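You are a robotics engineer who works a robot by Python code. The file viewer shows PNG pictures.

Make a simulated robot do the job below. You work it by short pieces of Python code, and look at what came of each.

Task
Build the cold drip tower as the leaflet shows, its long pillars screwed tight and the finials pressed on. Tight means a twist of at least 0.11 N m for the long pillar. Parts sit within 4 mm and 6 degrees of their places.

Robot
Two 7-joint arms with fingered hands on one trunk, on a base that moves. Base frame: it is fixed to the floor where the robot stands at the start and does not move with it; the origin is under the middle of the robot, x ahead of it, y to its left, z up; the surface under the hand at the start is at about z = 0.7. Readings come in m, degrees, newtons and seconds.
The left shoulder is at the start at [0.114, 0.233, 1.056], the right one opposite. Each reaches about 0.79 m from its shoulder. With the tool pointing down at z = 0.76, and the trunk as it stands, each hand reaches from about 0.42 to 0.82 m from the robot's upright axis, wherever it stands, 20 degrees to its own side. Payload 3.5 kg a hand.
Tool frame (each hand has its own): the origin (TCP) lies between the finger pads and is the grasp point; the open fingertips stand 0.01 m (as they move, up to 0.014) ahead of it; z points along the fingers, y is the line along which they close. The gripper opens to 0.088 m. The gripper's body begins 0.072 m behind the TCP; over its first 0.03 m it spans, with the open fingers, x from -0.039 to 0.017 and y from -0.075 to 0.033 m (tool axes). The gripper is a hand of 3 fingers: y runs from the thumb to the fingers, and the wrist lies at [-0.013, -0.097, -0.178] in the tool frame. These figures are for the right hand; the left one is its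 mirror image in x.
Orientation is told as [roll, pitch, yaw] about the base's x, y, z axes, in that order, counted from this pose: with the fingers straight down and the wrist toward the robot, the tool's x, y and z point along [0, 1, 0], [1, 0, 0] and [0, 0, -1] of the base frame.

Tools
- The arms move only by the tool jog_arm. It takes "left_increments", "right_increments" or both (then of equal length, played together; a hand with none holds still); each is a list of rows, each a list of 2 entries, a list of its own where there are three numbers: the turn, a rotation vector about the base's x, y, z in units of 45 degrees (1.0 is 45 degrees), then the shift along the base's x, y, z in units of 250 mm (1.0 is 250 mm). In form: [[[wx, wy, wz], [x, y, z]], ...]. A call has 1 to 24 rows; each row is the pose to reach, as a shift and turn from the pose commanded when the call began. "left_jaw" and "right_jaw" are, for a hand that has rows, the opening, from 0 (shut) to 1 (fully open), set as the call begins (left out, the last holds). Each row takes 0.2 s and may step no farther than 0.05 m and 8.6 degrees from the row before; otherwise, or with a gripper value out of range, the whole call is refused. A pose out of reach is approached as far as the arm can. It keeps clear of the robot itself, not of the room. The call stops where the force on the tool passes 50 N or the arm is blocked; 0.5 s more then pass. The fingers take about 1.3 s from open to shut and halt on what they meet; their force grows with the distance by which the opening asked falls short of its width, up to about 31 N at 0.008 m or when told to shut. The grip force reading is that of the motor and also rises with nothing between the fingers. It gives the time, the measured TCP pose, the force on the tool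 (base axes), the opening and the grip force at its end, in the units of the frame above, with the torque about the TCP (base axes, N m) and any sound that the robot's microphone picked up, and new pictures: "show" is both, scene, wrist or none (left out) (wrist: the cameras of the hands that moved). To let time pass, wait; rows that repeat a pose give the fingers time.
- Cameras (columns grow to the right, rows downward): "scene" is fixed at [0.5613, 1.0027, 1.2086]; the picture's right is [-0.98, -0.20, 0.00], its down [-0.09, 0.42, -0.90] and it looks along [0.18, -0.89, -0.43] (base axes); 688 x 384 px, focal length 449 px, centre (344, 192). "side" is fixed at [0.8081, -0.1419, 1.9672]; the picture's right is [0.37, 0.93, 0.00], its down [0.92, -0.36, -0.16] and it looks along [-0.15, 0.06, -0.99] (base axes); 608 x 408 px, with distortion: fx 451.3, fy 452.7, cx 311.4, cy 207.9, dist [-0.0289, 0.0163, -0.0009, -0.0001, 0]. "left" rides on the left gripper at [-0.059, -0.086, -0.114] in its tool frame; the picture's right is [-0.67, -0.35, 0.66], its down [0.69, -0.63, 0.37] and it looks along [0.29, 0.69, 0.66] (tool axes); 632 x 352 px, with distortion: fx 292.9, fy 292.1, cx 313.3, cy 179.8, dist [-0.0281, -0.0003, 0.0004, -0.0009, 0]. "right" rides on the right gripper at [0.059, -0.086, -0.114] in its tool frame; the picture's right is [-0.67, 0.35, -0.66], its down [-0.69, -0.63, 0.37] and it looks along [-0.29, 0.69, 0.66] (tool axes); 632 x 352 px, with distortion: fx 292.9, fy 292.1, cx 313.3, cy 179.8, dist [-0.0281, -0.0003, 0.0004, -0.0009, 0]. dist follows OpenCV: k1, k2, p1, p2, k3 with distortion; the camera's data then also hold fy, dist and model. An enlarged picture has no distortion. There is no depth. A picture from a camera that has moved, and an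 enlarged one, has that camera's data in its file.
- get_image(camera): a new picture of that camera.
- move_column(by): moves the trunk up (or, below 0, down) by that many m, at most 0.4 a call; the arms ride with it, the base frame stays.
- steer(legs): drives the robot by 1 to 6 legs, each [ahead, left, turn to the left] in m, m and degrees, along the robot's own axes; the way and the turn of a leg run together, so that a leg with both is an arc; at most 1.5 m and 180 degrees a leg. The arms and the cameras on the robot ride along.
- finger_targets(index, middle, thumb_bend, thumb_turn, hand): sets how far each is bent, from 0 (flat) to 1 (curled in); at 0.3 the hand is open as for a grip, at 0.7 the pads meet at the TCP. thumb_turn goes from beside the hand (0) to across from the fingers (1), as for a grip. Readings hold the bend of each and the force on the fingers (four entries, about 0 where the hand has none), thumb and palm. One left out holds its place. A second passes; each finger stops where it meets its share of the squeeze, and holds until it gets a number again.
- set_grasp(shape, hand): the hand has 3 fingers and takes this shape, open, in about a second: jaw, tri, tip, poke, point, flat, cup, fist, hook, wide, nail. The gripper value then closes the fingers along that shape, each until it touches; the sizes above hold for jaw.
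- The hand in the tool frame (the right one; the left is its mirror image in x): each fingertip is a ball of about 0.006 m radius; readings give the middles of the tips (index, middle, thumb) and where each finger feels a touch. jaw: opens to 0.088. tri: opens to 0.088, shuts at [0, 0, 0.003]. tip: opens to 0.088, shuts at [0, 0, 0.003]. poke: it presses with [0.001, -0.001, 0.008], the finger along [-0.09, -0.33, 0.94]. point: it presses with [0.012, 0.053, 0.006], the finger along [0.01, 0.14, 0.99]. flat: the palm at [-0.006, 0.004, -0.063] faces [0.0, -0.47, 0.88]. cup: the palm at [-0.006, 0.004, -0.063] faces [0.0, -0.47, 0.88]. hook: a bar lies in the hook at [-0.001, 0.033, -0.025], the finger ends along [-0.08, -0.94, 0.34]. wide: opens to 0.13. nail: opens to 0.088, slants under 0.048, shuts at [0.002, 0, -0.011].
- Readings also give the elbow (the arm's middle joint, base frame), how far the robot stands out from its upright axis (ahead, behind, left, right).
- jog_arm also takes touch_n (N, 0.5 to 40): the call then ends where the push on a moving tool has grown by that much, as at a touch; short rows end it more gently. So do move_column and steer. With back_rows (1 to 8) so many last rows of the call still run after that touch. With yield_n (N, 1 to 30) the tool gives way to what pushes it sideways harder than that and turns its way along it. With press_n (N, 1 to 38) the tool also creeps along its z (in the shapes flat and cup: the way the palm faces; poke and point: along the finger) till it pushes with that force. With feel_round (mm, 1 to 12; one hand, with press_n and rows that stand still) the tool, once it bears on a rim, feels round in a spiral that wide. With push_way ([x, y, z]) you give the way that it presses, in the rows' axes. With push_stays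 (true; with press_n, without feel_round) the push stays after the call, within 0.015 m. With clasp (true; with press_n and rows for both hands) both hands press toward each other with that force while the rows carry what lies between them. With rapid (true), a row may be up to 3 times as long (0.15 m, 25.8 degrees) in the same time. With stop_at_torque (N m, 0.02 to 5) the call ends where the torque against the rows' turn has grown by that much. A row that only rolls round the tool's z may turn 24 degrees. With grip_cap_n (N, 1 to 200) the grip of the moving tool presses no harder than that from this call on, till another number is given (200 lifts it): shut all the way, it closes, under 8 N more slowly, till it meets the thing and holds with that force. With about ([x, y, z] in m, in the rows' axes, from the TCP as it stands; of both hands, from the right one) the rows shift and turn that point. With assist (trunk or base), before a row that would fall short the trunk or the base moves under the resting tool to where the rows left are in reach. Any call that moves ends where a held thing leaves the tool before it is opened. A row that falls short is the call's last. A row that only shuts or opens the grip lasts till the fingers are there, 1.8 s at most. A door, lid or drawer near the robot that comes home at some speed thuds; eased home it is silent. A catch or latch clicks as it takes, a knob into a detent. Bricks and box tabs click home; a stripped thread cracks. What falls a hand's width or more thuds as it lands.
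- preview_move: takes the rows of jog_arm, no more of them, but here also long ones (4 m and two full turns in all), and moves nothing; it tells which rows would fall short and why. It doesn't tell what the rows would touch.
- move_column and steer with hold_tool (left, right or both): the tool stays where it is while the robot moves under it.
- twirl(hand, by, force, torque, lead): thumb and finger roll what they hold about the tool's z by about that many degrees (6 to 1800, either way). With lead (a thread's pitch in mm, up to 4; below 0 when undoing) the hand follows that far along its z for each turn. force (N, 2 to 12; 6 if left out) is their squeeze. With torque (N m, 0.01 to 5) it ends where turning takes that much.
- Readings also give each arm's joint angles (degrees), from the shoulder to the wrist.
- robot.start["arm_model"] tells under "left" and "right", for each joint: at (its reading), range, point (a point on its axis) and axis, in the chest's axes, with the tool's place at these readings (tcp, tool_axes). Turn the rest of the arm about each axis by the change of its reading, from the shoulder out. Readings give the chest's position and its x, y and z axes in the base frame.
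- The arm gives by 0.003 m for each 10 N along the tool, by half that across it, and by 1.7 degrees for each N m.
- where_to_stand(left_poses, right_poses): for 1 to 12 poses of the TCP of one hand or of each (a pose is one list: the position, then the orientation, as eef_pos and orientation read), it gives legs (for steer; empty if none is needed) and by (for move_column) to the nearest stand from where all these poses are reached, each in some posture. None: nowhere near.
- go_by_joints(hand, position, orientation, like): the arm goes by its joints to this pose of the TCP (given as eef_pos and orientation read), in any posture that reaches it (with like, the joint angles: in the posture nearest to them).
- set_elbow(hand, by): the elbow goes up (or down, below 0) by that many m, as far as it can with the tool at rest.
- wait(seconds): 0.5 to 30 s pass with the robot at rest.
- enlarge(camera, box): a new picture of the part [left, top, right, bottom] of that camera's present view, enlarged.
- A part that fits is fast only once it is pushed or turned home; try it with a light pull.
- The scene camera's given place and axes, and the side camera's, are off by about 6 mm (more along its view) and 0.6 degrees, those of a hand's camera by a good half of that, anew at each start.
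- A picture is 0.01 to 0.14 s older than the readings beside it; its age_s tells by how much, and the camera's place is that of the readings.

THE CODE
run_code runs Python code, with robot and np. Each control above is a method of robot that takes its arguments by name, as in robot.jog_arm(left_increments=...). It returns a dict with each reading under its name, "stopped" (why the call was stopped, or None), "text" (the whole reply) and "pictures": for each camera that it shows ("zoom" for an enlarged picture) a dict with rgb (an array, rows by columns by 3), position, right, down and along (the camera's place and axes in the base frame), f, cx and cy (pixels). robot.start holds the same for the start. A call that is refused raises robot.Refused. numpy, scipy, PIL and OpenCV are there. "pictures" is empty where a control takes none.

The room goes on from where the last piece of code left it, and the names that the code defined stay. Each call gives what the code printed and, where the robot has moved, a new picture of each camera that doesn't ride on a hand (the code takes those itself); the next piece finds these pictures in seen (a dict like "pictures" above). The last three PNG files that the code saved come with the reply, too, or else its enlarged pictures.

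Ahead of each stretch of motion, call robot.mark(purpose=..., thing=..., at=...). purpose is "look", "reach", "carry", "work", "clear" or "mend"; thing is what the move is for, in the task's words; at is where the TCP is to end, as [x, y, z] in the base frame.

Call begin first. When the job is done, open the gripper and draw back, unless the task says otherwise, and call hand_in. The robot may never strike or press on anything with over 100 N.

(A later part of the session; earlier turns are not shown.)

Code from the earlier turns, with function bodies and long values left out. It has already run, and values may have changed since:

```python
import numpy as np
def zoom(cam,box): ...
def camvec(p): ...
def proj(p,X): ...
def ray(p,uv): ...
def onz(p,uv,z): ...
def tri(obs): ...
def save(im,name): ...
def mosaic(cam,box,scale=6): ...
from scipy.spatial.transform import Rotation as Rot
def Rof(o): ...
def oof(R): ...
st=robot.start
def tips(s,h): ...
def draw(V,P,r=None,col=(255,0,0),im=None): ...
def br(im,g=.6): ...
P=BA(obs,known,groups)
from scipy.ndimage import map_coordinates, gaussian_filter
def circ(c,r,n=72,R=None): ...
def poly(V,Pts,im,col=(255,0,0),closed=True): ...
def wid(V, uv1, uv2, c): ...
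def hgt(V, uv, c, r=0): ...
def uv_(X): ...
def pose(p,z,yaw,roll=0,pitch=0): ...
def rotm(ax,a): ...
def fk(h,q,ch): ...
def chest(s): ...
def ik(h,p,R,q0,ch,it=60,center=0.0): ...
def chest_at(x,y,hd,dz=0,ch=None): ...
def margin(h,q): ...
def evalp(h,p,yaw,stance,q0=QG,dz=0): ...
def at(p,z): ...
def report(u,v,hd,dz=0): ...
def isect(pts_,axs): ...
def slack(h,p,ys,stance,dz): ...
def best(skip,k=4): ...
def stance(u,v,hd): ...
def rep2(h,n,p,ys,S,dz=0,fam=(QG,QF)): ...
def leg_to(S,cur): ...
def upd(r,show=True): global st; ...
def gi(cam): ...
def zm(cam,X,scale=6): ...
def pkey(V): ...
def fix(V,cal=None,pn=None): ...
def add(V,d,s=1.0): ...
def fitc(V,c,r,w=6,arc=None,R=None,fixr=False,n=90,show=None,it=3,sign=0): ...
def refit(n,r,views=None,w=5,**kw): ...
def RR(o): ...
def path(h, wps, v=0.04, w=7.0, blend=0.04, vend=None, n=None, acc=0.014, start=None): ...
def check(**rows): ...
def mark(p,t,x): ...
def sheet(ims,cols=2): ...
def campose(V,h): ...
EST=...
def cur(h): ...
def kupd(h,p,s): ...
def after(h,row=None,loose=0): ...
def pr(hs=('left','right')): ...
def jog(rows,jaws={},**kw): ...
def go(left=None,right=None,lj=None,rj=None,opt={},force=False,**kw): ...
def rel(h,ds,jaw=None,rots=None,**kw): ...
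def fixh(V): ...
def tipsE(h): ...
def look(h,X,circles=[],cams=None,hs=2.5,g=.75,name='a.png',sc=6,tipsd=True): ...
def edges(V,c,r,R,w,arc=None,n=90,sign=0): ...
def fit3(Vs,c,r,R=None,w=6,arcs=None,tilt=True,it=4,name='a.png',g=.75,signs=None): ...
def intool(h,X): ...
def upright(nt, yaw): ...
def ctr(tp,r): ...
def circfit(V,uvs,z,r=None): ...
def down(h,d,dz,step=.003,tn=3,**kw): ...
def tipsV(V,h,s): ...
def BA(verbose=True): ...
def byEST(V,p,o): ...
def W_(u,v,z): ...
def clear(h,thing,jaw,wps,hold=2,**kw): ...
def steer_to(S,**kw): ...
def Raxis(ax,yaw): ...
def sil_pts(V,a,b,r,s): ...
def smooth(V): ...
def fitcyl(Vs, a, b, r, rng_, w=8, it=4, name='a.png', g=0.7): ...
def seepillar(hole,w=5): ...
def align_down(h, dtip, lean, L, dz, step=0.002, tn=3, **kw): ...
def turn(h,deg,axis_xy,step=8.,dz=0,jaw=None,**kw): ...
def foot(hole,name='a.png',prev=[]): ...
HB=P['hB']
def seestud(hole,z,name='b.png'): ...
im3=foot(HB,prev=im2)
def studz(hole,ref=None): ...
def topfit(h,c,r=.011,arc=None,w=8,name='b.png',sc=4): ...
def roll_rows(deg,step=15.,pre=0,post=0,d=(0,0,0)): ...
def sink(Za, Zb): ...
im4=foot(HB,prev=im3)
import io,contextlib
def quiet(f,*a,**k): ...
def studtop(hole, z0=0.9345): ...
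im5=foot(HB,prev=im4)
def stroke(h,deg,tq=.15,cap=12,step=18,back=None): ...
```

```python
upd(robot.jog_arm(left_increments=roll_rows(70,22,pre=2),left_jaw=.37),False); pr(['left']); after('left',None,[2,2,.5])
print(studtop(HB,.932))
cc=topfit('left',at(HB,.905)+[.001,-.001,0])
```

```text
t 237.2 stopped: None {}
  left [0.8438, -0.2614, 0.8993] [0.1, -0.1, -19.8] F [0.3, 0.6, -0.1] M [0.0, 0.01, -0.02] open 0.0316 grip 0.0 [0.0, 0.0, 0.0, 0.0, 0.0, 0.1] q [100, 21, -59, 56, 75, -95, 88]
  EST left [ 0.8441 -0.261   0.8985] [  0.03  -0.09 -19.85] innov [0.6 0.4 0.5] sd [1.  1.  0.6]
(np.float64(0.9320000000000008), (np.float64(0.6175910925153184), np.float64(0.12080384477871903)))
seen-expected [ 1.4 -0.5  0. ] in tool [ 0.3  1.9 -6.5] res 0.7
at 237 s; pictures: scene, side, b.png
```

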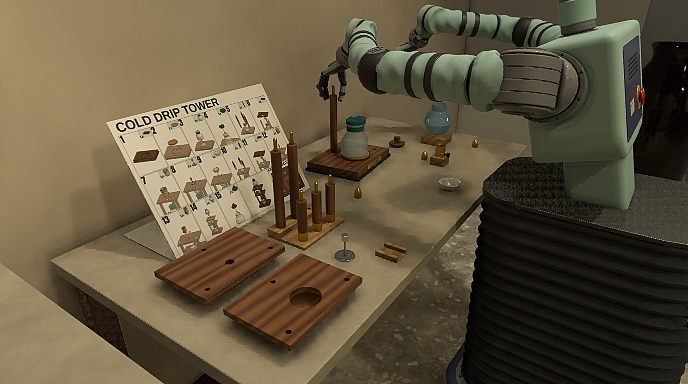

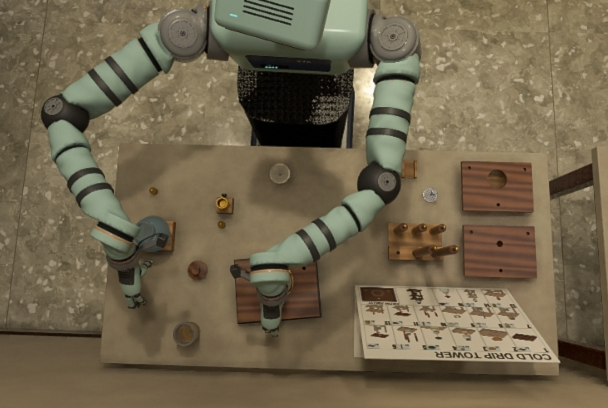

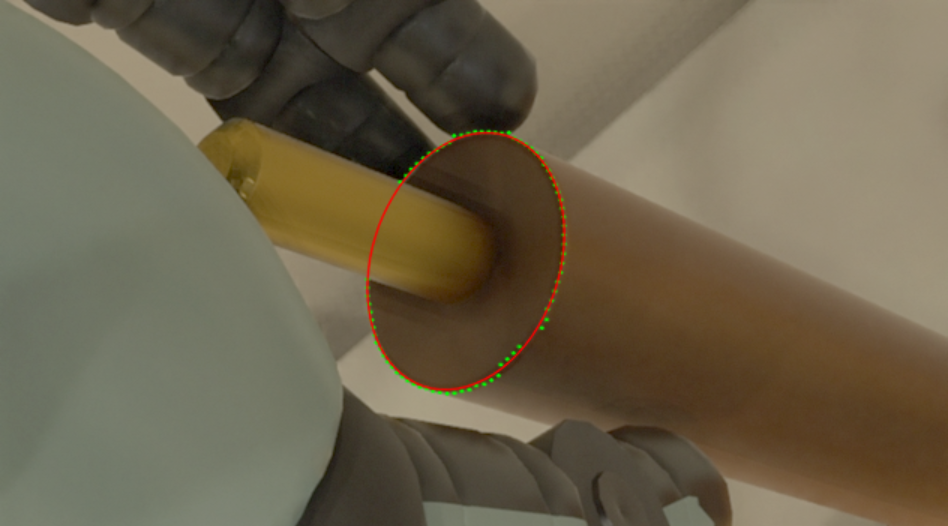

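```python
def tighten(h,deg=60,tq=.17,cap=20,d=(0,0,-.003),step=5):
    upd(robot.jog_arm(**{h+'_increments':[[[0,0,0],(np.array(d)/.25).tolist()]]*6,h+'_jaw':0},grip_cap_n=cap),False); pr([h])
    EST[h][0]=EST[h][0]+d
    upd(robot.jog_arm(**{h+'_increments':roll_rows(-deg,step)},stop_at_torque=tq),False); pr([h]); print(st[h+'_fingertips'])
tighten('left',d=(.0005,-.0005,-.003))
```

```text
t 238.7 stopped: None {'left_mean force': [0.17, 0.24, 0.2], 'left_touch': [[-0.0044, 0.0102, 0.0026], [0.0068, 0.0095, 0.0037], [0.0, -0.0111, 0.0029]], 'right_mean force': [-0.1, -0.03, 0.01]}
  left [0.8443, -0.2609, 0.8939] [0.1, 0.0, -19.8] F [0.7, 0.0, -0.3] M [0.01, 0.0, 0.01] open 0.0147 grip 13.9 [7.5, 4.8, 0.0, 0.0, 12.5, 0.1] q [100, 21, -59, 55, 75, -95, 88]
t 241.1 stopped: stopped in row 7 (left hand): the torque grew by the amount asked; the commanded pose is now the measured one {'left_touch': [[-0.0035, 0.0094, 0.003], [0.0062, 0.0094, 0.0051], [-0.0031, -0.011, 0.0023]], 'stopped in row 7 (left hand)': 'the torque grew by the amount asked; the commanded pose is now the measured one'}
  left [0.8442, -0.2606, 0.8939] [0.5, -0.1, -48.4] F [-0.3, 0.1, -0.5] M [-0.01, -0.09, 0.17] open 0.0132 grip 20.6 [10.9, 12.9, 0.1, 0.1, 21.6, 0.1] q [97, 26, -55, 58, 81, -80, 51]
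[[-0.0044, 0.0128, 0.0025], [0.0089, 0.0119, 0.0035], [-0.0042, -0.014, 0.0022]]
at 241 s; pictures: scene, side
```

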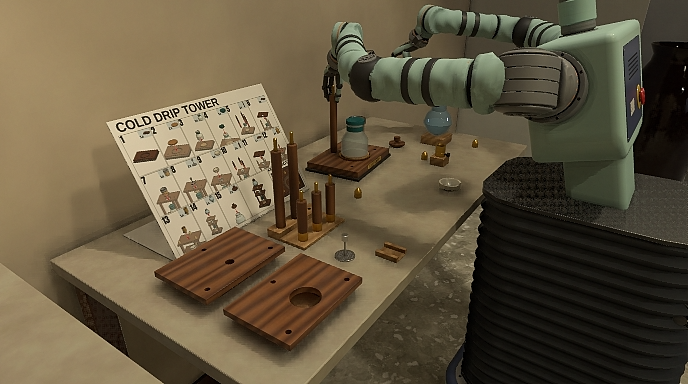

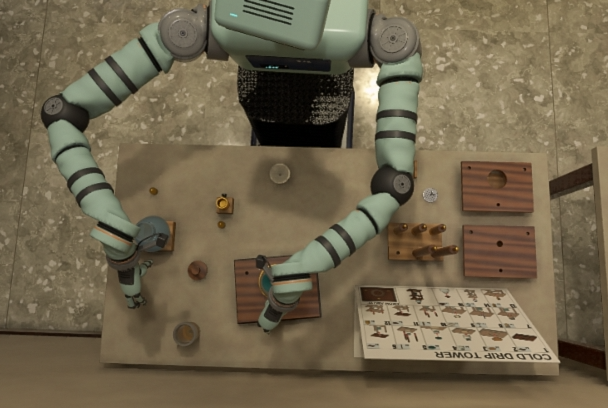

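```python
quiet(after,'left',None,[3,3,3])
def release_to(h,thing,jaw,zup,nxt,G,yaw,via=[],zover=None,**kw):
    # let go, rise, and flow on to the next grasp
    p,R=cur(h); mark('clear',thing,at(p,zup))
    rows=[[[0,0,0],[0,0,0]]]*2+path(h,[(at(p,zup),None)],v=.03,acc=.02,vend=.03)
    quiet(jog,{h:rows},{h:jaw})
    mark('reach',nxt,G); zo=zup+.015 if zover is None else zover
    return go(**{h:via+[(at(G,zo),yaw,.03),(G,yaw)]},**kw)
G=at(P['L2s'],.885)
release_to('left','long pillar',.42,.955,'long pillar',G,-23,via=[(W_(.80,.25,.975),None,.08)])
cc=topfit('left',P['L2s'])
print(studtop(HB,.932)); ZB=zm('scene',at(HB,.74),8); save(br(ZB['rgb'],.6),'a.png')
```

```text
rows 16 t 247.8 stopped: None {}
  left [0.8435, 0.1483, 0.8882] [0.2, -0.3, -22.9] F [-0.4, 0.5, -0.6] M [-0.01, -0.02, 0.03] open 0.0368 grip 0.0 [0.0, 0.0, 0.1, 0.1, 0.0, 0.0] q [57, 98, -41, 118, 88, -68, 68]
  EST left [0.8428 0.1466 0.8862] [  0.12  -0.33 -22.95] innov [1.1 1.5 2.1] sd [0.8 0.8 0.8]
seen-expected [ 1.4 -1.2  0. ] in tool [-1.5  1.6 -8.9] res 0.27
(np.float64(0.9390000000000001), (np.float64(0.7191672871280044), np.float64(0.7214515329936053)))
at 248 s; pictures: scene, side, b.png, a.png
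```

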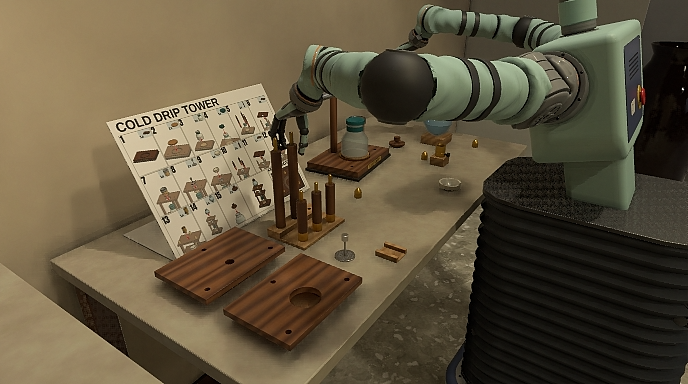

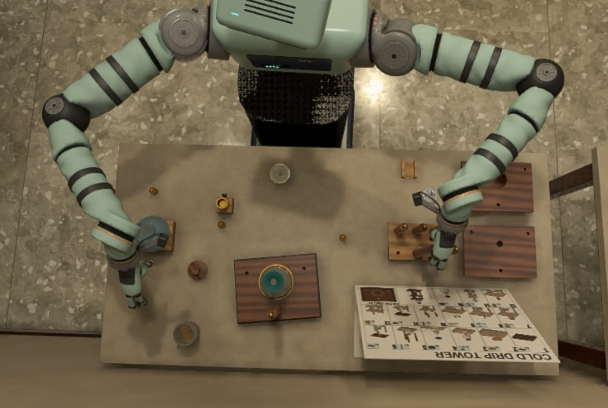

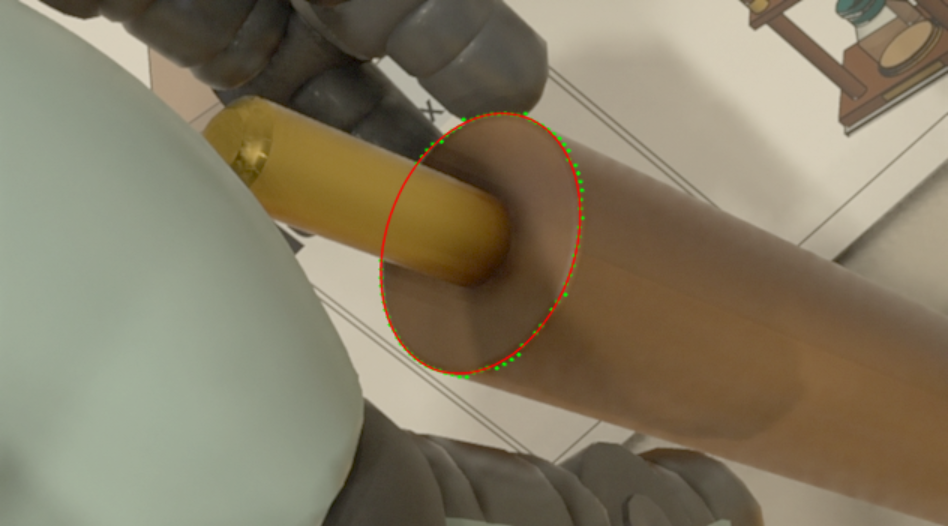

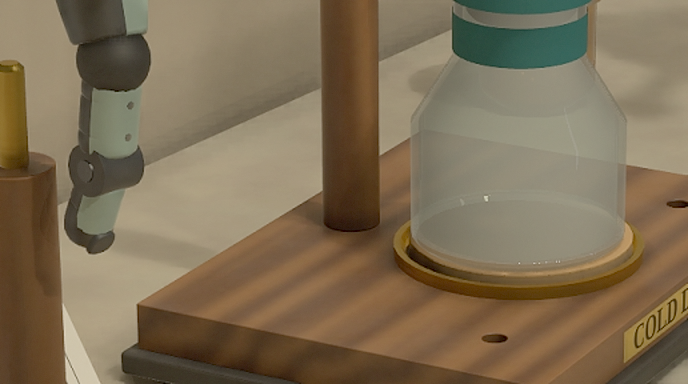

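```python
def grip(h,d=(0,0,0),cap=14,n=6):
    r=rel(h,[list(d)]*n,jaw=0,grip_cap_n=cap); print('  tips',st[h+'_fingertips']); return r
grip('left',(.0006,-.0009,-.001),14,7)
assert min(st['left_finger forces'][0],st['left_finger forces'][1])>1.5
HRh=P['hR']; p,R=cur('left')
ta=np.array([0,0,0]); ta=R.T@(at(p,.8952-.175)-p); tb=R.T@(at(p,.8952)-p); ta[:2]=tb[:2]=[.0003,-.0005]
for y in (0,10,20,30):
    print(y,check(left=path('left',[(at(p,.95),None),(at(HRh,.95),y),(at(HRh,.895),y)])))
```

```text
t 249.7 stopped: None {'left_mean force': [0.12, -0.04, 0.26], 'left_touch': [[-0.0037, 0.0104, 0.0034], [0.0061, 0.0057, 0.002], [-0.0008, -0.0102, 0.0019]], 'right_mean force': [-0.07, 0.13, -0.14]}
  left [0.8437, 0.1461, 0.8853] [0.2, -0.3, -22.9] F [0.2, 0.3, -0.5] M [0.01, -0.01, -0.01] open 0.0136 grip 10.4 [7.4, 1.8, 0.0, 0.0, 8.5, 0.1] q [57, 97, -41, 118, 88, -68, 69]
  EST left [0.8433 0.1457 0.8853] [ 2.000e-02 -3.100e-01 -2.293e+01] innov [-0.3 -0.   0.2] sd [0.7 0.7 0.7]
  tips [[-0.0048, 0.015, 0.0028], [0.0099, 0.0074, 0.0021], [-0.0005, -0.0138, 0.0019]]
0 True
10 True
20 True
PREVIEW left hand would fall short: row 15, 16, 17, 18 (row 15: the arm would meet the robot's body; short by 0.023 m and 2.0 degrees; no clear posture reaches the last pose from here; it does with the base 0.1 m ahead and 0.0 to the left; it does with the tool turned by [-26.0, -15.0, 0.0] degrees about the base axes; with assist the robot looks for a place from which the rows are in reach)
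left fingertips at the last pose, as now bent (base frame): [[0.739, -0.302, 0.892], [0.726, -0.292, 0.893], [0.712, -0.312, 0.893]]
30 False
at 250 s; pictures: scene, side
```

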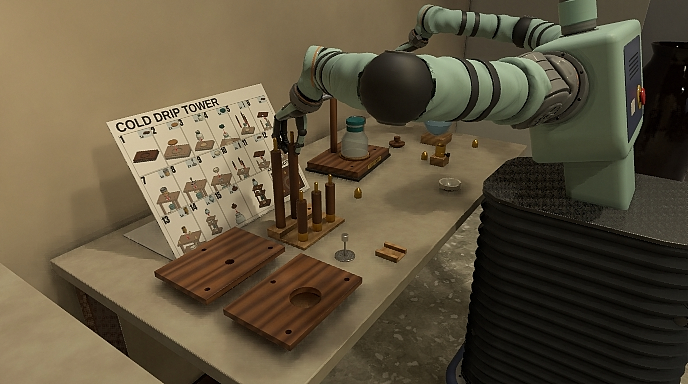

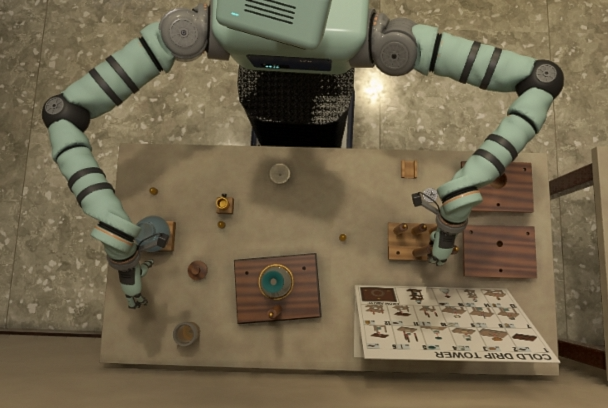

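```python
print(ctr(st['left_fingertips'],.011))
cc=topfit('left',P['L2s'])
V1=zm('scene',at(P['L2s'],.83),4.2); V2=fixh(zm('left',p-[0,0,.07],2.6))
a_,b_=fitcyl([V1,V2],at(P['L2s'],.7202),P['L2s'],.011,[(.2,.85),(.03,.8)])
print(intool('left',a_),intool('left',b_),(b_-P['L2s'])*1e3)
```

```text
[-0.00295372  0.00055465  0.01456286]
seen-expected [ 1.1 -1.5  0. ] in tool [-1.3  0.6 -9.9] res 1.34
axis [0.8431 0.1458 0.7202] [0.8419 0.1418 0.8952] res 0.8
[-7.84655539e-05 -1.16507481e-03  1.65095647e-01] [-0.00418052  0.00026685 -0.00989029] [-0.31633124 -4.00442566  0.        ]
at 250 s; pictures: b.png, a.png
```

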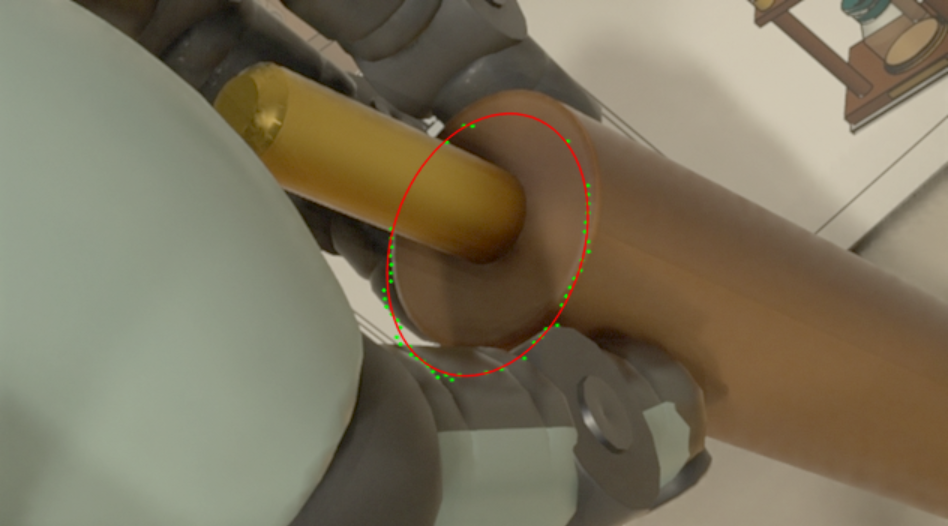

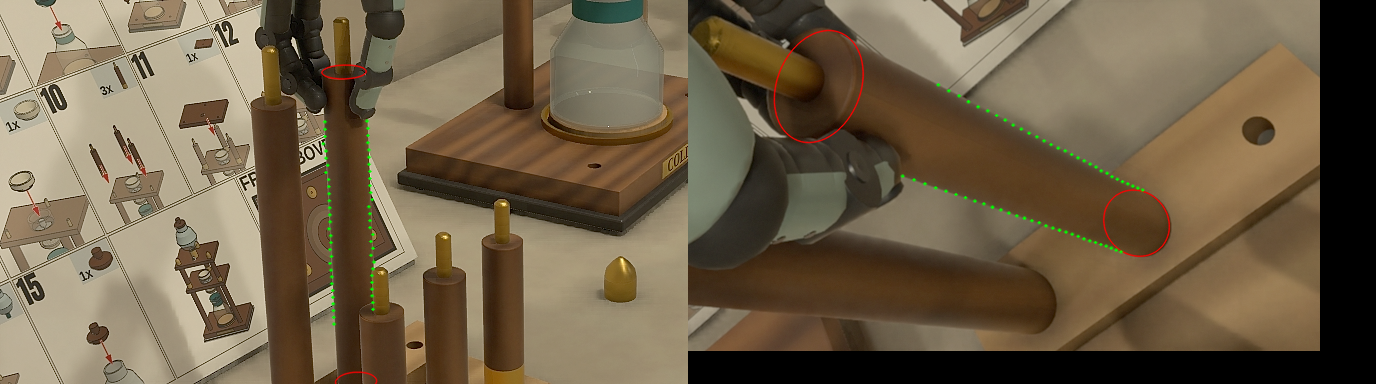

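```python
p,R=cur('left'); d=R@[-.003,0,0]
mark('mend','long pillar',p+d)
rel('left',[[0,0,0],[0,0,0],d],jaw=.33)
cc=topfit('left',P['L2s'])
```

```text
t 251.4 stopped: None {}
  left [0.8436, 0.1438, 0.886] [0.2, -0.2, -22.9] F [-0.7, -0.8, -0.2] M [0.0, 0.04, 0.02] open 0.0289 grip 0.0 [0.1, 0.0, 0.1, 0.0, 0.0, 0.0] q [57, 97, -41, 118, 88, -68, 69]
  EST left [0.8424 0.1432 0.8854] [  0.13  -0.2  -22.92] innov [0.8 0.6 0.3] sd [0.6 0.6 0.6]
seen-expected [ 0.9 -0.1  0. ] in tool [ 2.7 -0.3 -9.8] res 0.38
at 251 s; pictures: scene, side, b.png
```

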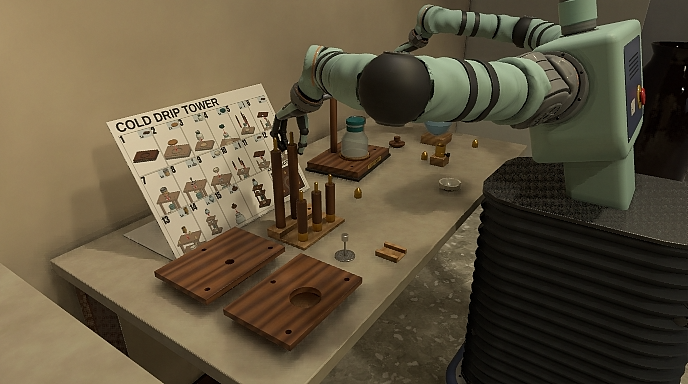

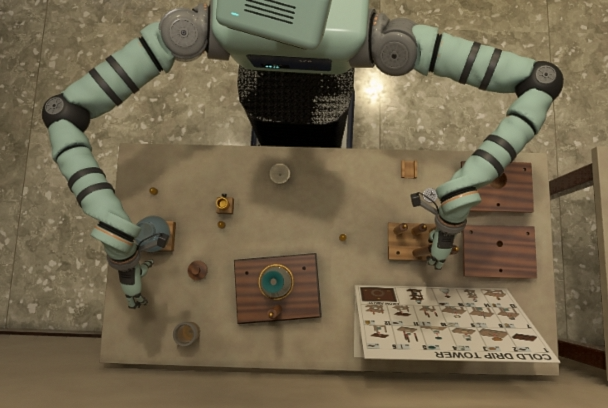

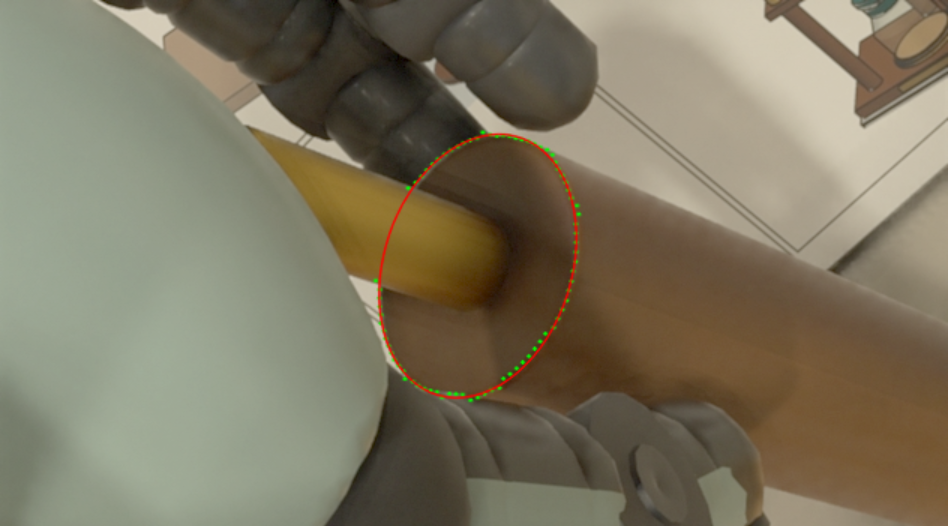

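```python
grip('left',R@[.0005,0,0],14,7)
print(ctr(st['left_fingertips'],.011))
p,R=cur('left')
V1=zm('scene',at(P['L2s'],.83),4.2); V2=fixh(zm('left',p-[0,0,.07],2.6))
a_,b_=fitcyl([V1,V2],at(P['L2s'],.7202),P['L2s'],.011,[(.2,.85),(.03,.8)])
ta,tb=intool('left',a_),intool('left',b_); print(ta,tb)
```

```text
t 253.4 stopped: None {'left_mean force': [0.08, -0.05, -0.13], 'left_touch': [[-0.0027, 0.0078, 0.0024], [0.0076, 0.0093, 0.0029], [0.0015, -0.011, 0.0017]], 'right_mean force': [0.02, 0.16, -0.04]}
  left [0.8418, 0.144, 0.8858] [0.2, -0.3, -22.9] F [-1.1, 0.1, -0.3] M [-0.03, -0.02, -0.01] open 0.0137 grip 14.2 [8.8, 4.9, 0.0, 0.1, 13.3, 0.0] q [57, 97, -41, 118, 87, -68, 69]
  EST left [0.8426 0.1434 0.8855] [  0.1   -0.34 -22.96] innov [-0.2 -0.8  0.6] sd [0.5 0.5 0.5]
  tips [[-0.0043, 0.0103, 0.0028], [0.0103, 0.0125, 0.0023], [0.0001, -0.0143, 0.0014]]
[ 0.00483234 -0.00076007  0.01434311]
axis [0.8419 0.1459 0.7202] [0.8431 0.1466 0.8952] res 0.9
[ 0.00175859 -0.00254699  0.16532077] [ 0.00315531 -0.0007008  -0.00965906]
at 253 s; pictures: scene, side, a.png
```

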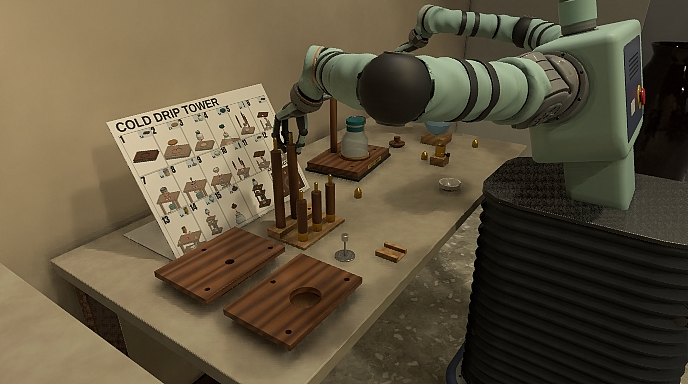

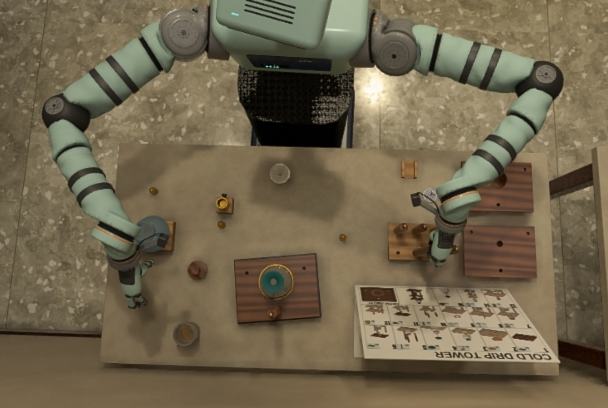

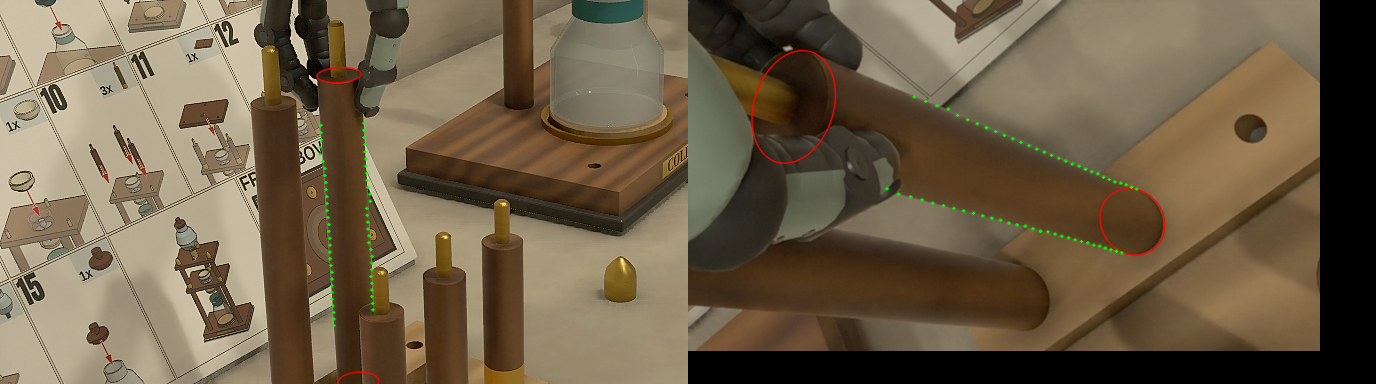

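```python
nt=(tb-ta)/np.linalg.norm(tb-ta); ttip=ta-nt*.013
Rg=upright(nt,10); tp=at(HRh,.7304+.006)-Rg@ttip; print(oof(Rg),tp)
mark('carry','long pillar',at(tp,.90))
go(left=[(at(p,.95),-23,.025),(W_(.712,.12,.95),None,.08),(at(tp,.94),None,.02),(tp,Rg)],opt=dict(v=.036))
a,b,tip,Z1,Z2=seepillar(HRh,w=7)
```

```text
[ 0.45733629 -0.60447905  9.99758748] [ 0.72501767 -0.30812566  0.91471914]
rows 19 t 258.3 stopped: None {'left_touch': [[-0.0032, 0.0076, 0.0026], [0.0082, 0.008, 0.003], [0.0005, -0.0114, 0.0014]]}
  left [0.7237, -0.3061, 0.9152] [0.5, -0.3, 9.9] F [-0.4, -0.4, -1.0] M [0.0, 0.02, -0.04] open 0.0138 grip 13.8 [8.6, 6.2, 0.0, 0.0, 12.5, 0.0] q [115, 4, -74, 47, 99, -122, 140]
  EST left [ 0.7245 -0.3074  0.9148] [ 0.35 -0.31  9.83] innov [-0.9  1.2  0.2] sd [0.8 0.8 0.8]
axis [ 0.7209 -0.3047  0.7495] [ 0.7232 -0.3039  0.9245] res 0.48
tip-hole [-2.9  0.4  7.1] lean [  2.2   0.9 175. ]
at 258 s; pictures: scene, side, b.png, a.png
```

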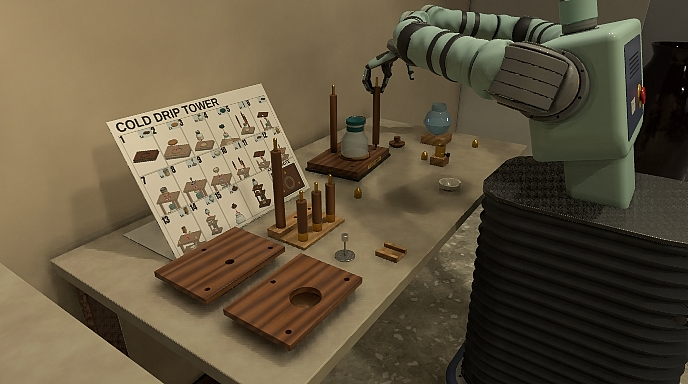

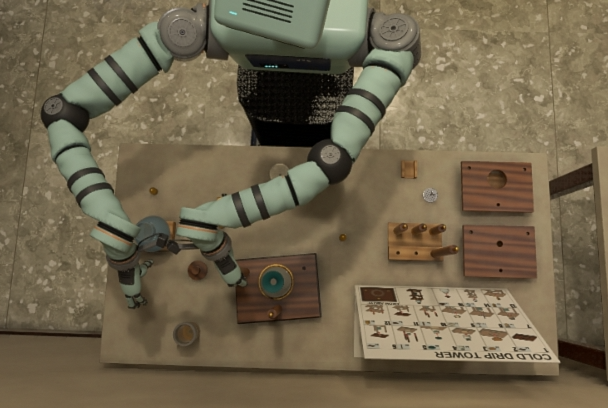

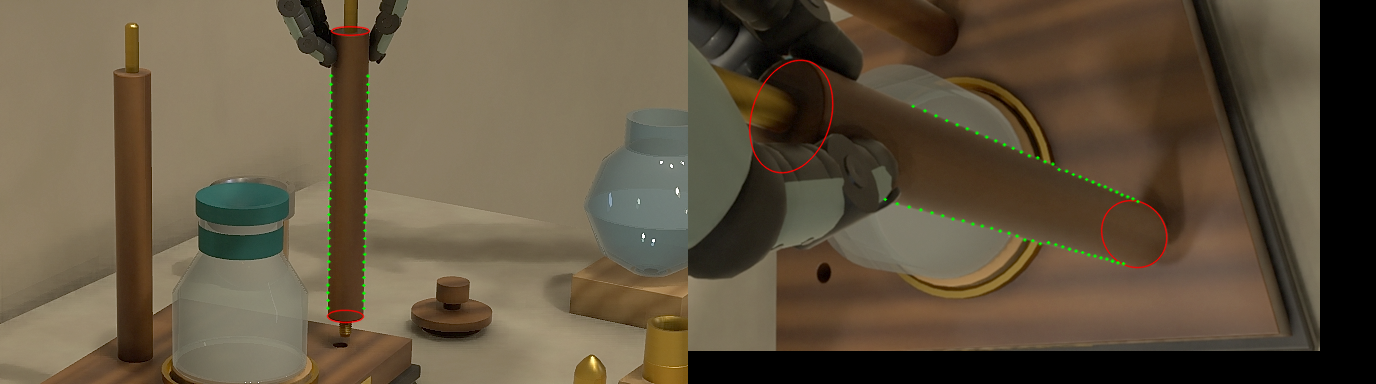

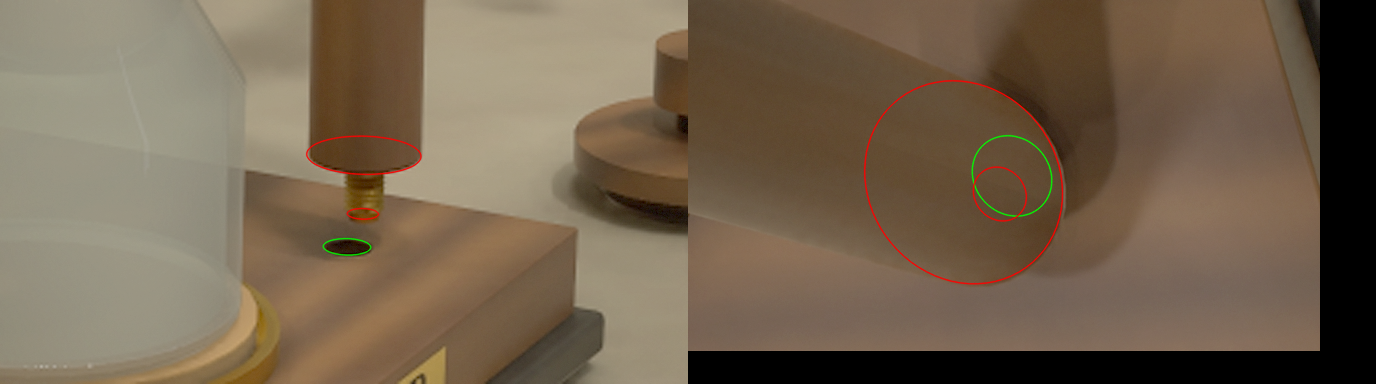

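```python
def reg(h,Xs,rs,sc=6,w=10,signs=None,name='c.png'):
    # xy offset of the hand picture (seen - known), from round features
    out=[];ims=[]
    for i,(X,r_) in enumerate(zip(Xs,rs)):
        V=fixh(zm(h,X,sc)); im=br(V['rgb'],.6); c,_,uv,e=fitc(V,X,r_,w=w,fixr=True,show=im,it=4,sign=1 if signs is None else signs[i]); out.append(c-X); ims.append(im); print('reg',((c-X)*1e3).round(1),round(e,2))
    if name: save(sheet(ims),name)
    return np.mean(out,0)
o=reg('left',[P['hL']],[.0046])
p,R=cur('left'); V2=fixh(zm('left',p-[0,0,.07],2.6)); V2s=dict(V2,position=V2['position']-o); V1=zm('scene',(a+b)/2-[0,0,.012],5)
a,b=fitcyl([V1,V2s],a,b,.011,[(.03,.85),(.03,.8)],w=4,name=None); tip=a-(b-a)/.175*.013; print((tip-HRh)*1e3,(b-a)*1e3)
```

```text
reg [-0.1  0.3  0. ] 0.26
axis [ 0.721  -0.305   0.7495] [ 0.7232 -0.3042  0.9245] res 0.49
[-2.89019735  0.16620422  6.14527484] [  2.21197286   0.79816609 174.9924876 ]
at 258 s; pictures: c.png
```

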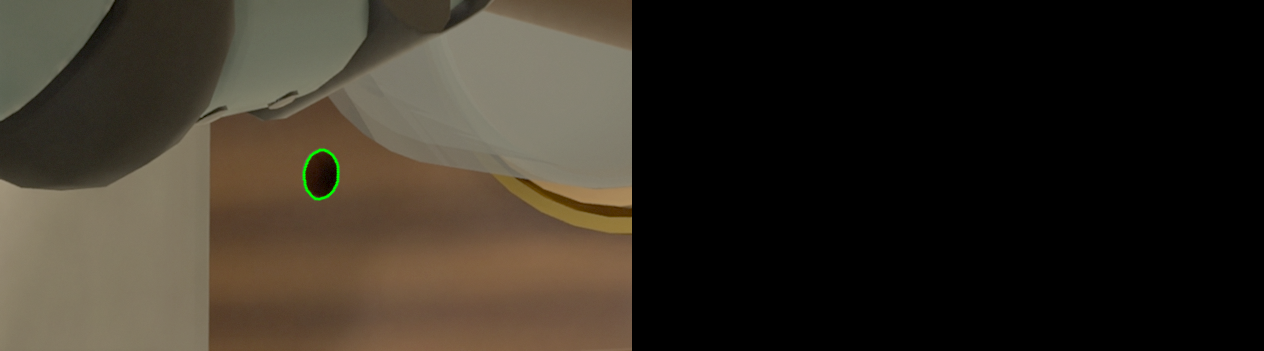

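```python
align_down('left',[.0033,.0003],(b-a)/np.linalg.norm(b-a),.178,.02)
a,b,tip,Z1,Z2=seepillar(HRh,w=7)
for dg in (-120,-130,-140,-150): print(dg,check(left=roll_rows(dg)))
```

```text
t 260.9 stopped: stopped in row 10 (left hand): the force on the tool changed by as much as was asked; the commanded pose now lies on the row's line, as far along as the tool got {'left_touch': [[-0.0028, 0.0063, 0.0032], [0.0076, 0.01, 0.0021], [0.0, -0.0111, 0.0017]], 'stopped in row 10 (left hand)': "the force on the tool changed by as much as was asked; the commanded pose now lies on the row's line, as far along as the tool got"}
  left [0.7263, -0.3098, 0.9001] [0.6, -1.1, 10.1] F [-0.4, -3.2, -1.8] M [-0.05, -0.02, 0.0] open 0.0139 grip 14.2 [9.1, 5.5, 0.0, 0.1, 13.3, 0.0] q [113, 3, -75, 46, 97, -120, 139]
  EST left [ 0.7261 -0.3092  0.8994] [ 0.49 -1.09  9.98] innov [ 1.  -2.2  4.6] sd [0.8 0.8 1.1]
axis [ 0.7238 -0.3062  0.7341] [ 0.7238 -0.3065  0.9091] res 0.45
tip-hole [ 0.1 -1.  -8.3] lean [ -0.   -0.2 175. ]
-120 True
-130 True
-140 True
PREVIEW left hand would fall short: row 10, 11 (row 10: the arm is stretched; short by 0.001 m and 6.0 degrees; the last pose is in reach with the trunk moved by -0.1 m; with assist the robot looks for a place from which the rows are in reach)
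left fingertips at the last pose, as now bent (base frame): [[0.715, -0.311, 0.896], [0.723, -0.324, 0.897], [0.738, -0.298, 0.897]]
-150 False
at 261 s; pictures: scene, side, b.png, a.png
```

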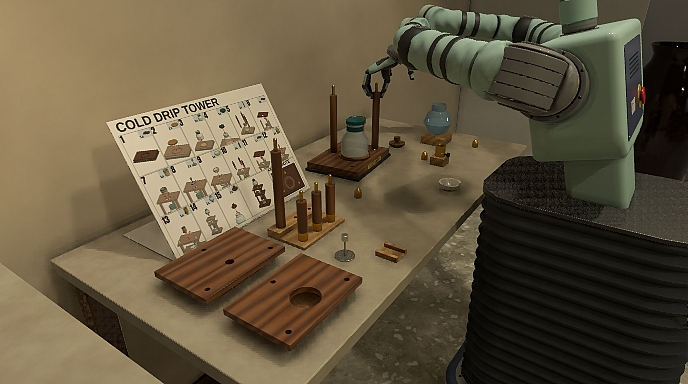

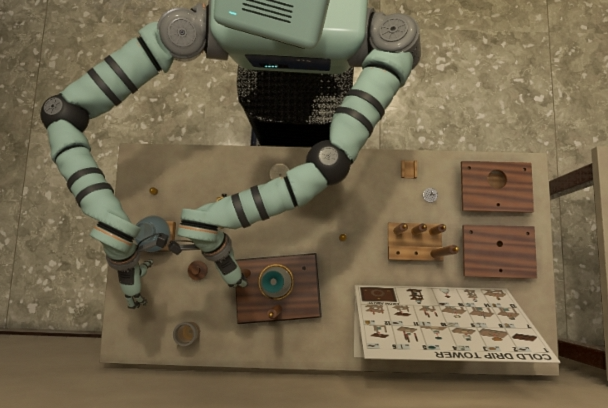

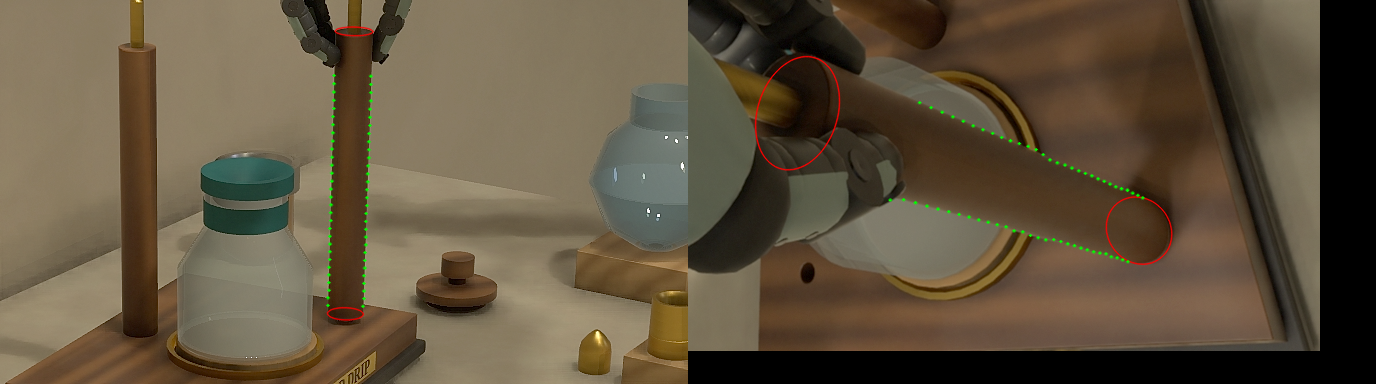

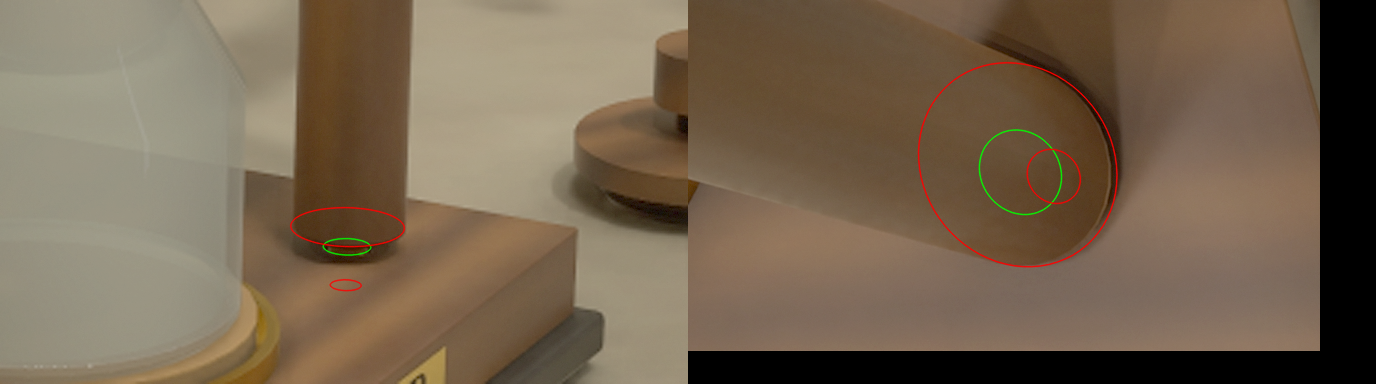

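```python
def first_turn(h,hole,axis,deg,ztcp):
    mark('work','long pillar',at(hole,.895))
    turn(h,-deg,axis,step=8.4,press_n=2,stop_at_torque=.15)
    p,R=cur(h); y=oof(R)[2]; w=Rot.from_matrix(Rof([0,0,y])@R.T).as_rotvec(); d=np.array([axis[0],axis[1],ztcp])-p
    pre=[[[0,0,0],[0,0,0]],[(w/np.radians(45)).tolist(),(d/.25).tolist()]]
    rr=[[(Rot.from_matrix(rotm([0,0,1],r[0][2]*np.pi/4)@Rot.from_rotvec(w).as_matrix()).as_rotvec()/np.radians(45)).tolist(),(d/.25).tolist()] for r in roll_rows(deg,22)]
    jog({h:pre+rr},{h:.37})
first_turn('left',HRh,(b[:2]+HRh[:2])/2,120,.897)
print(studtop(HRh)); cc=topfit('left',at(HRh,.909))
```

```text
t 264.3 stopped: None {'left_touch': [[-0.0029, 0.0085, 0.0044], [0.0075, 0.0107, 0.0032], [0.0012, -0.0106, 0.0025]]}
  left [0.7193, -0.3043, 0.8991] [0.5, -1.0, -110.0] F [-1.5, 0.1, 2.4] M [-0.02, 0.02, 0.06] open 0.0132 grip 13.8 [8.8, 6.5, 0.0, 0.0, 12.8, 0.1] q [96, 18, -48, 53, 114, -85, -12]
  EST left [ 0.7191 -0.3044  0.8991] [   0.39   -1.07 -110.06] innov [-0.6  1.8 -0.4] sd [1.1 1.1 1.1]
t 267.9 stopped: None {}
  left [0.7251, -0.3068, 0.894] [0.3, -0.2, 9.9] F [0.7, -0.9, -0.4] M [0.02, 0.0, -0.01] open 0.0331 grip 0.0 [0.0, 0.1, 0.0, 0.1, 0.0, 0.1] q [113, 4, -74, 47, 97, -120, 140]
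  EST left [ 0.7248 -0.3066  0.8959] [ 0.22 -0.21  9.89] innov [ 2.  -1.5 -2.2] sd [0.8 0.8 0.8]
(np.float64(0.9352000000000007), (np.float64(0.625779620036085), np.float64(0.11211343304474344)))
seen-expected [1.7 0.3 0. ] in tool [  1.7   1.  -13.1] res 0.99
at 268 s; pictures: scene, side, b.png
```

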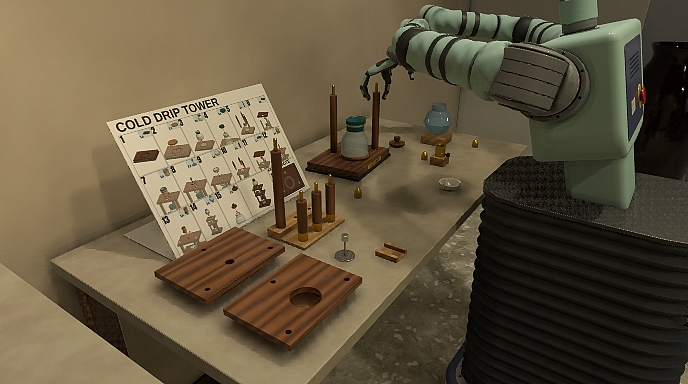

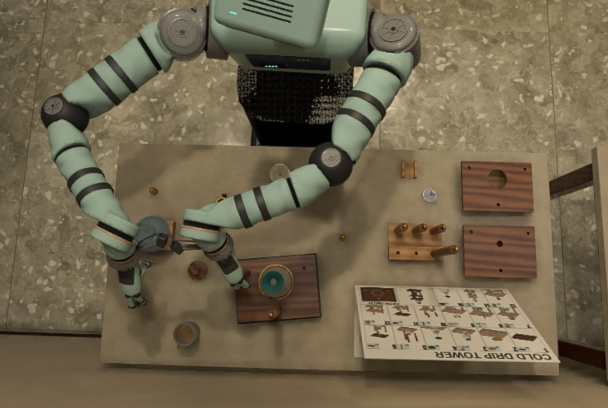

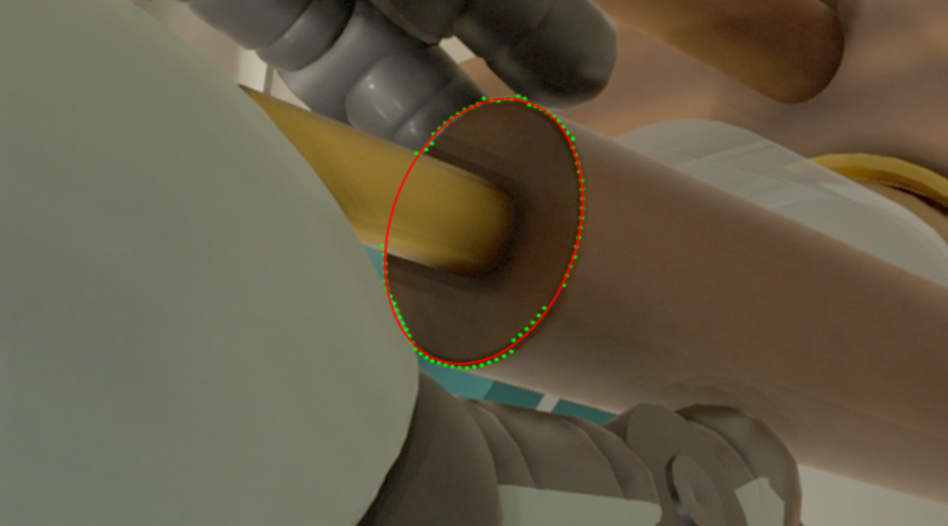

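```python
def rundown(h,deg,n,tq=.12,cap=12,step=18):
    for i in range(n):
        upd(robot.jog_arm(**{h+'_increments':roll_rows(-deg,step,pre=3),h+'_jaw':0},stop_at_torque=tq,grip_cap_n=cap),False)
        print('t',st['time'],'yaw',st[h+'_orientation'][2],'F',st[h+'_wrist_force'],'M',st[h+'_moment'],st[h+'_finger forces'],st['stopped'],{k:v for k,v in st.items() if 'sound' in k or 'heard' in k})
        if st['stopped'] or st[h+'_moment'][2]>.075: return False
        upd(robot.jog_arm(**{h+'_increments':roll_rows(deg,22,pre=2),h+'_jaw':.37}),False)
        if st['stopped']: print(st['stopped']); return False
    return True
ok=rundown('left',125,7)
after('left',None,[.5,.5,.5])
if ok: print(studtop(HRh,.933))
foot(HRh);
```

```text
t 271.2 yaw -114.8 F [-4.4, 3.1, -0.1] M [0.01, 0.0, 0.01] [7.5, 3.7, 0.1, 0.0, 11.1, 0.0] None {}
t 278.4 yaw -114.9 F [-2.5, 4.0, -0.6] M [0.04, 0.02, 0.02] [7.0, 2.4, 0.0, 0.1, 12.1, 0.1] None {}
t 285.5 yaw -114.8 F [-4.1, 4.6, -0.2] M [0.03, 0.0, 0.03] [7.7, 2.9, 0.0, 0.0, 12.5, 0.0] None {}
t 292.9 yaw -114.9 F [-4.5, 4.8, 0.1] M [0.01, -0.01, 0.02] [8.2, 2.8, 0.0, 0.0, 12.5, 0.0] None {}
t 300.2 yaw -115.0 F [-3.9, 1.4, 0.5] M [0.07, 0.02, 0.01] [7.5, 4.4, 0.0, 0.1, 10.8, 0.0] None {}
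t 306.9 yaw -114.9 F [-3.2, 0.9, -0.4] M [-0.02, 0.0, 0.03] [8.5, 3.6, 0.1, 0.0, 10.7, 0.0] None {}
t 313.8 yaw -115.1 F [-5.2, 3.4, 0.5] M [0.01, 0.01, 0.04] [7.6, 3.5, 0.1, 0.0, 12.0, 0.0] None {}
  EST left [ 0.7248 -0.3071  0.896 ] [-0.07  0.09 10.18] innov [-0.  -1.   0.4] sd [0.7 0.7 0.7]
(np.float64(0.9323500000000009), (np.float64(0.6236140630042478), np.float64(0.11321712017291596)))
at 318 s; pictures: scene, side, a.png
```

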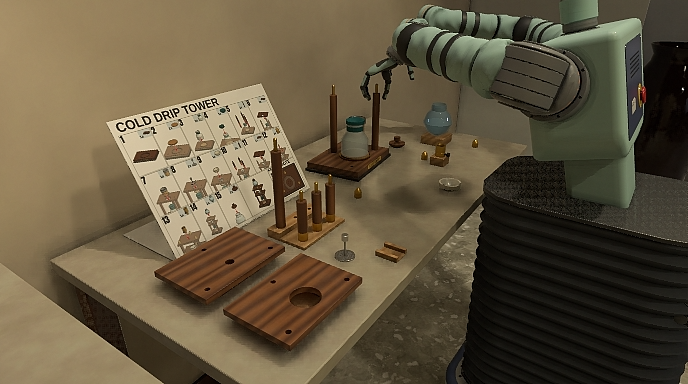

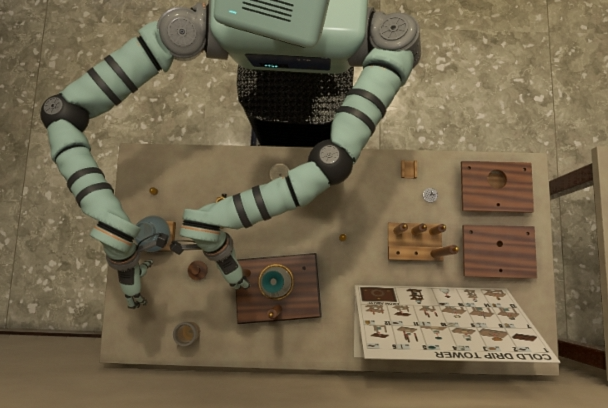

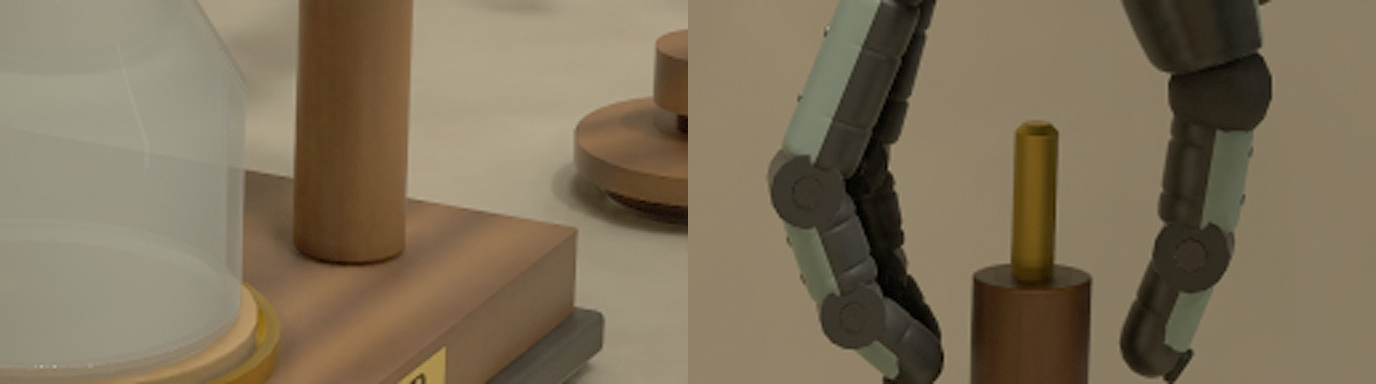

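```python
tighten('left',deg=122,d=(-.0008,.0006,-.002),step=6)
```

```text
t 319.4 stopped: None {'left_mean force': [0.32, 0.12, 0.14], 'left_touch': [[-0.0036, 0.01, 0.0037], [0.0069, 0.0104, 0.0041], [0.0001, -0.011, 0.0026]], 'right_mean force': [0.03, 0.07, 0.32]}
  left [0.7226, -0.3075, 0.8931] [0.1, 0.0, 9.9] F [-0.5, -0.8, -0.1] M [0.01, -0.02, -0.01] open 0.0125 grip 14.4 [8.5, 4.9, 0.0, 0.1, 13.9, 0.0] q [114, 4, -79, 47, 100, -116, 139]
t 324.9 stopped: None {'left_touch': [[-0.0054, 0.0106, 0.0027], [0.0082, 0.0092, 0.004], [-0.0006, -0.0099, 0.0028]]}
  left [0.7223, -0.3052, 0.8931] [0.0, -0.1, -111.7] F [-2.5, 1.9, -0.2] M [-0.03, 0.0, 0.11] open 0.0114 grip 19.9 [11.1, 9.5, 0.0, 0.0, 19.6, 0.0] q [98, 16, -50, 48, 117, -86, -16]
[[-0.0069, 0.0119, 0.0022], [0.0099, 0.0119, 0.0027], [-0.0027, -0.0127, 0.003]]
at 325 s; pictures: scene, side
```

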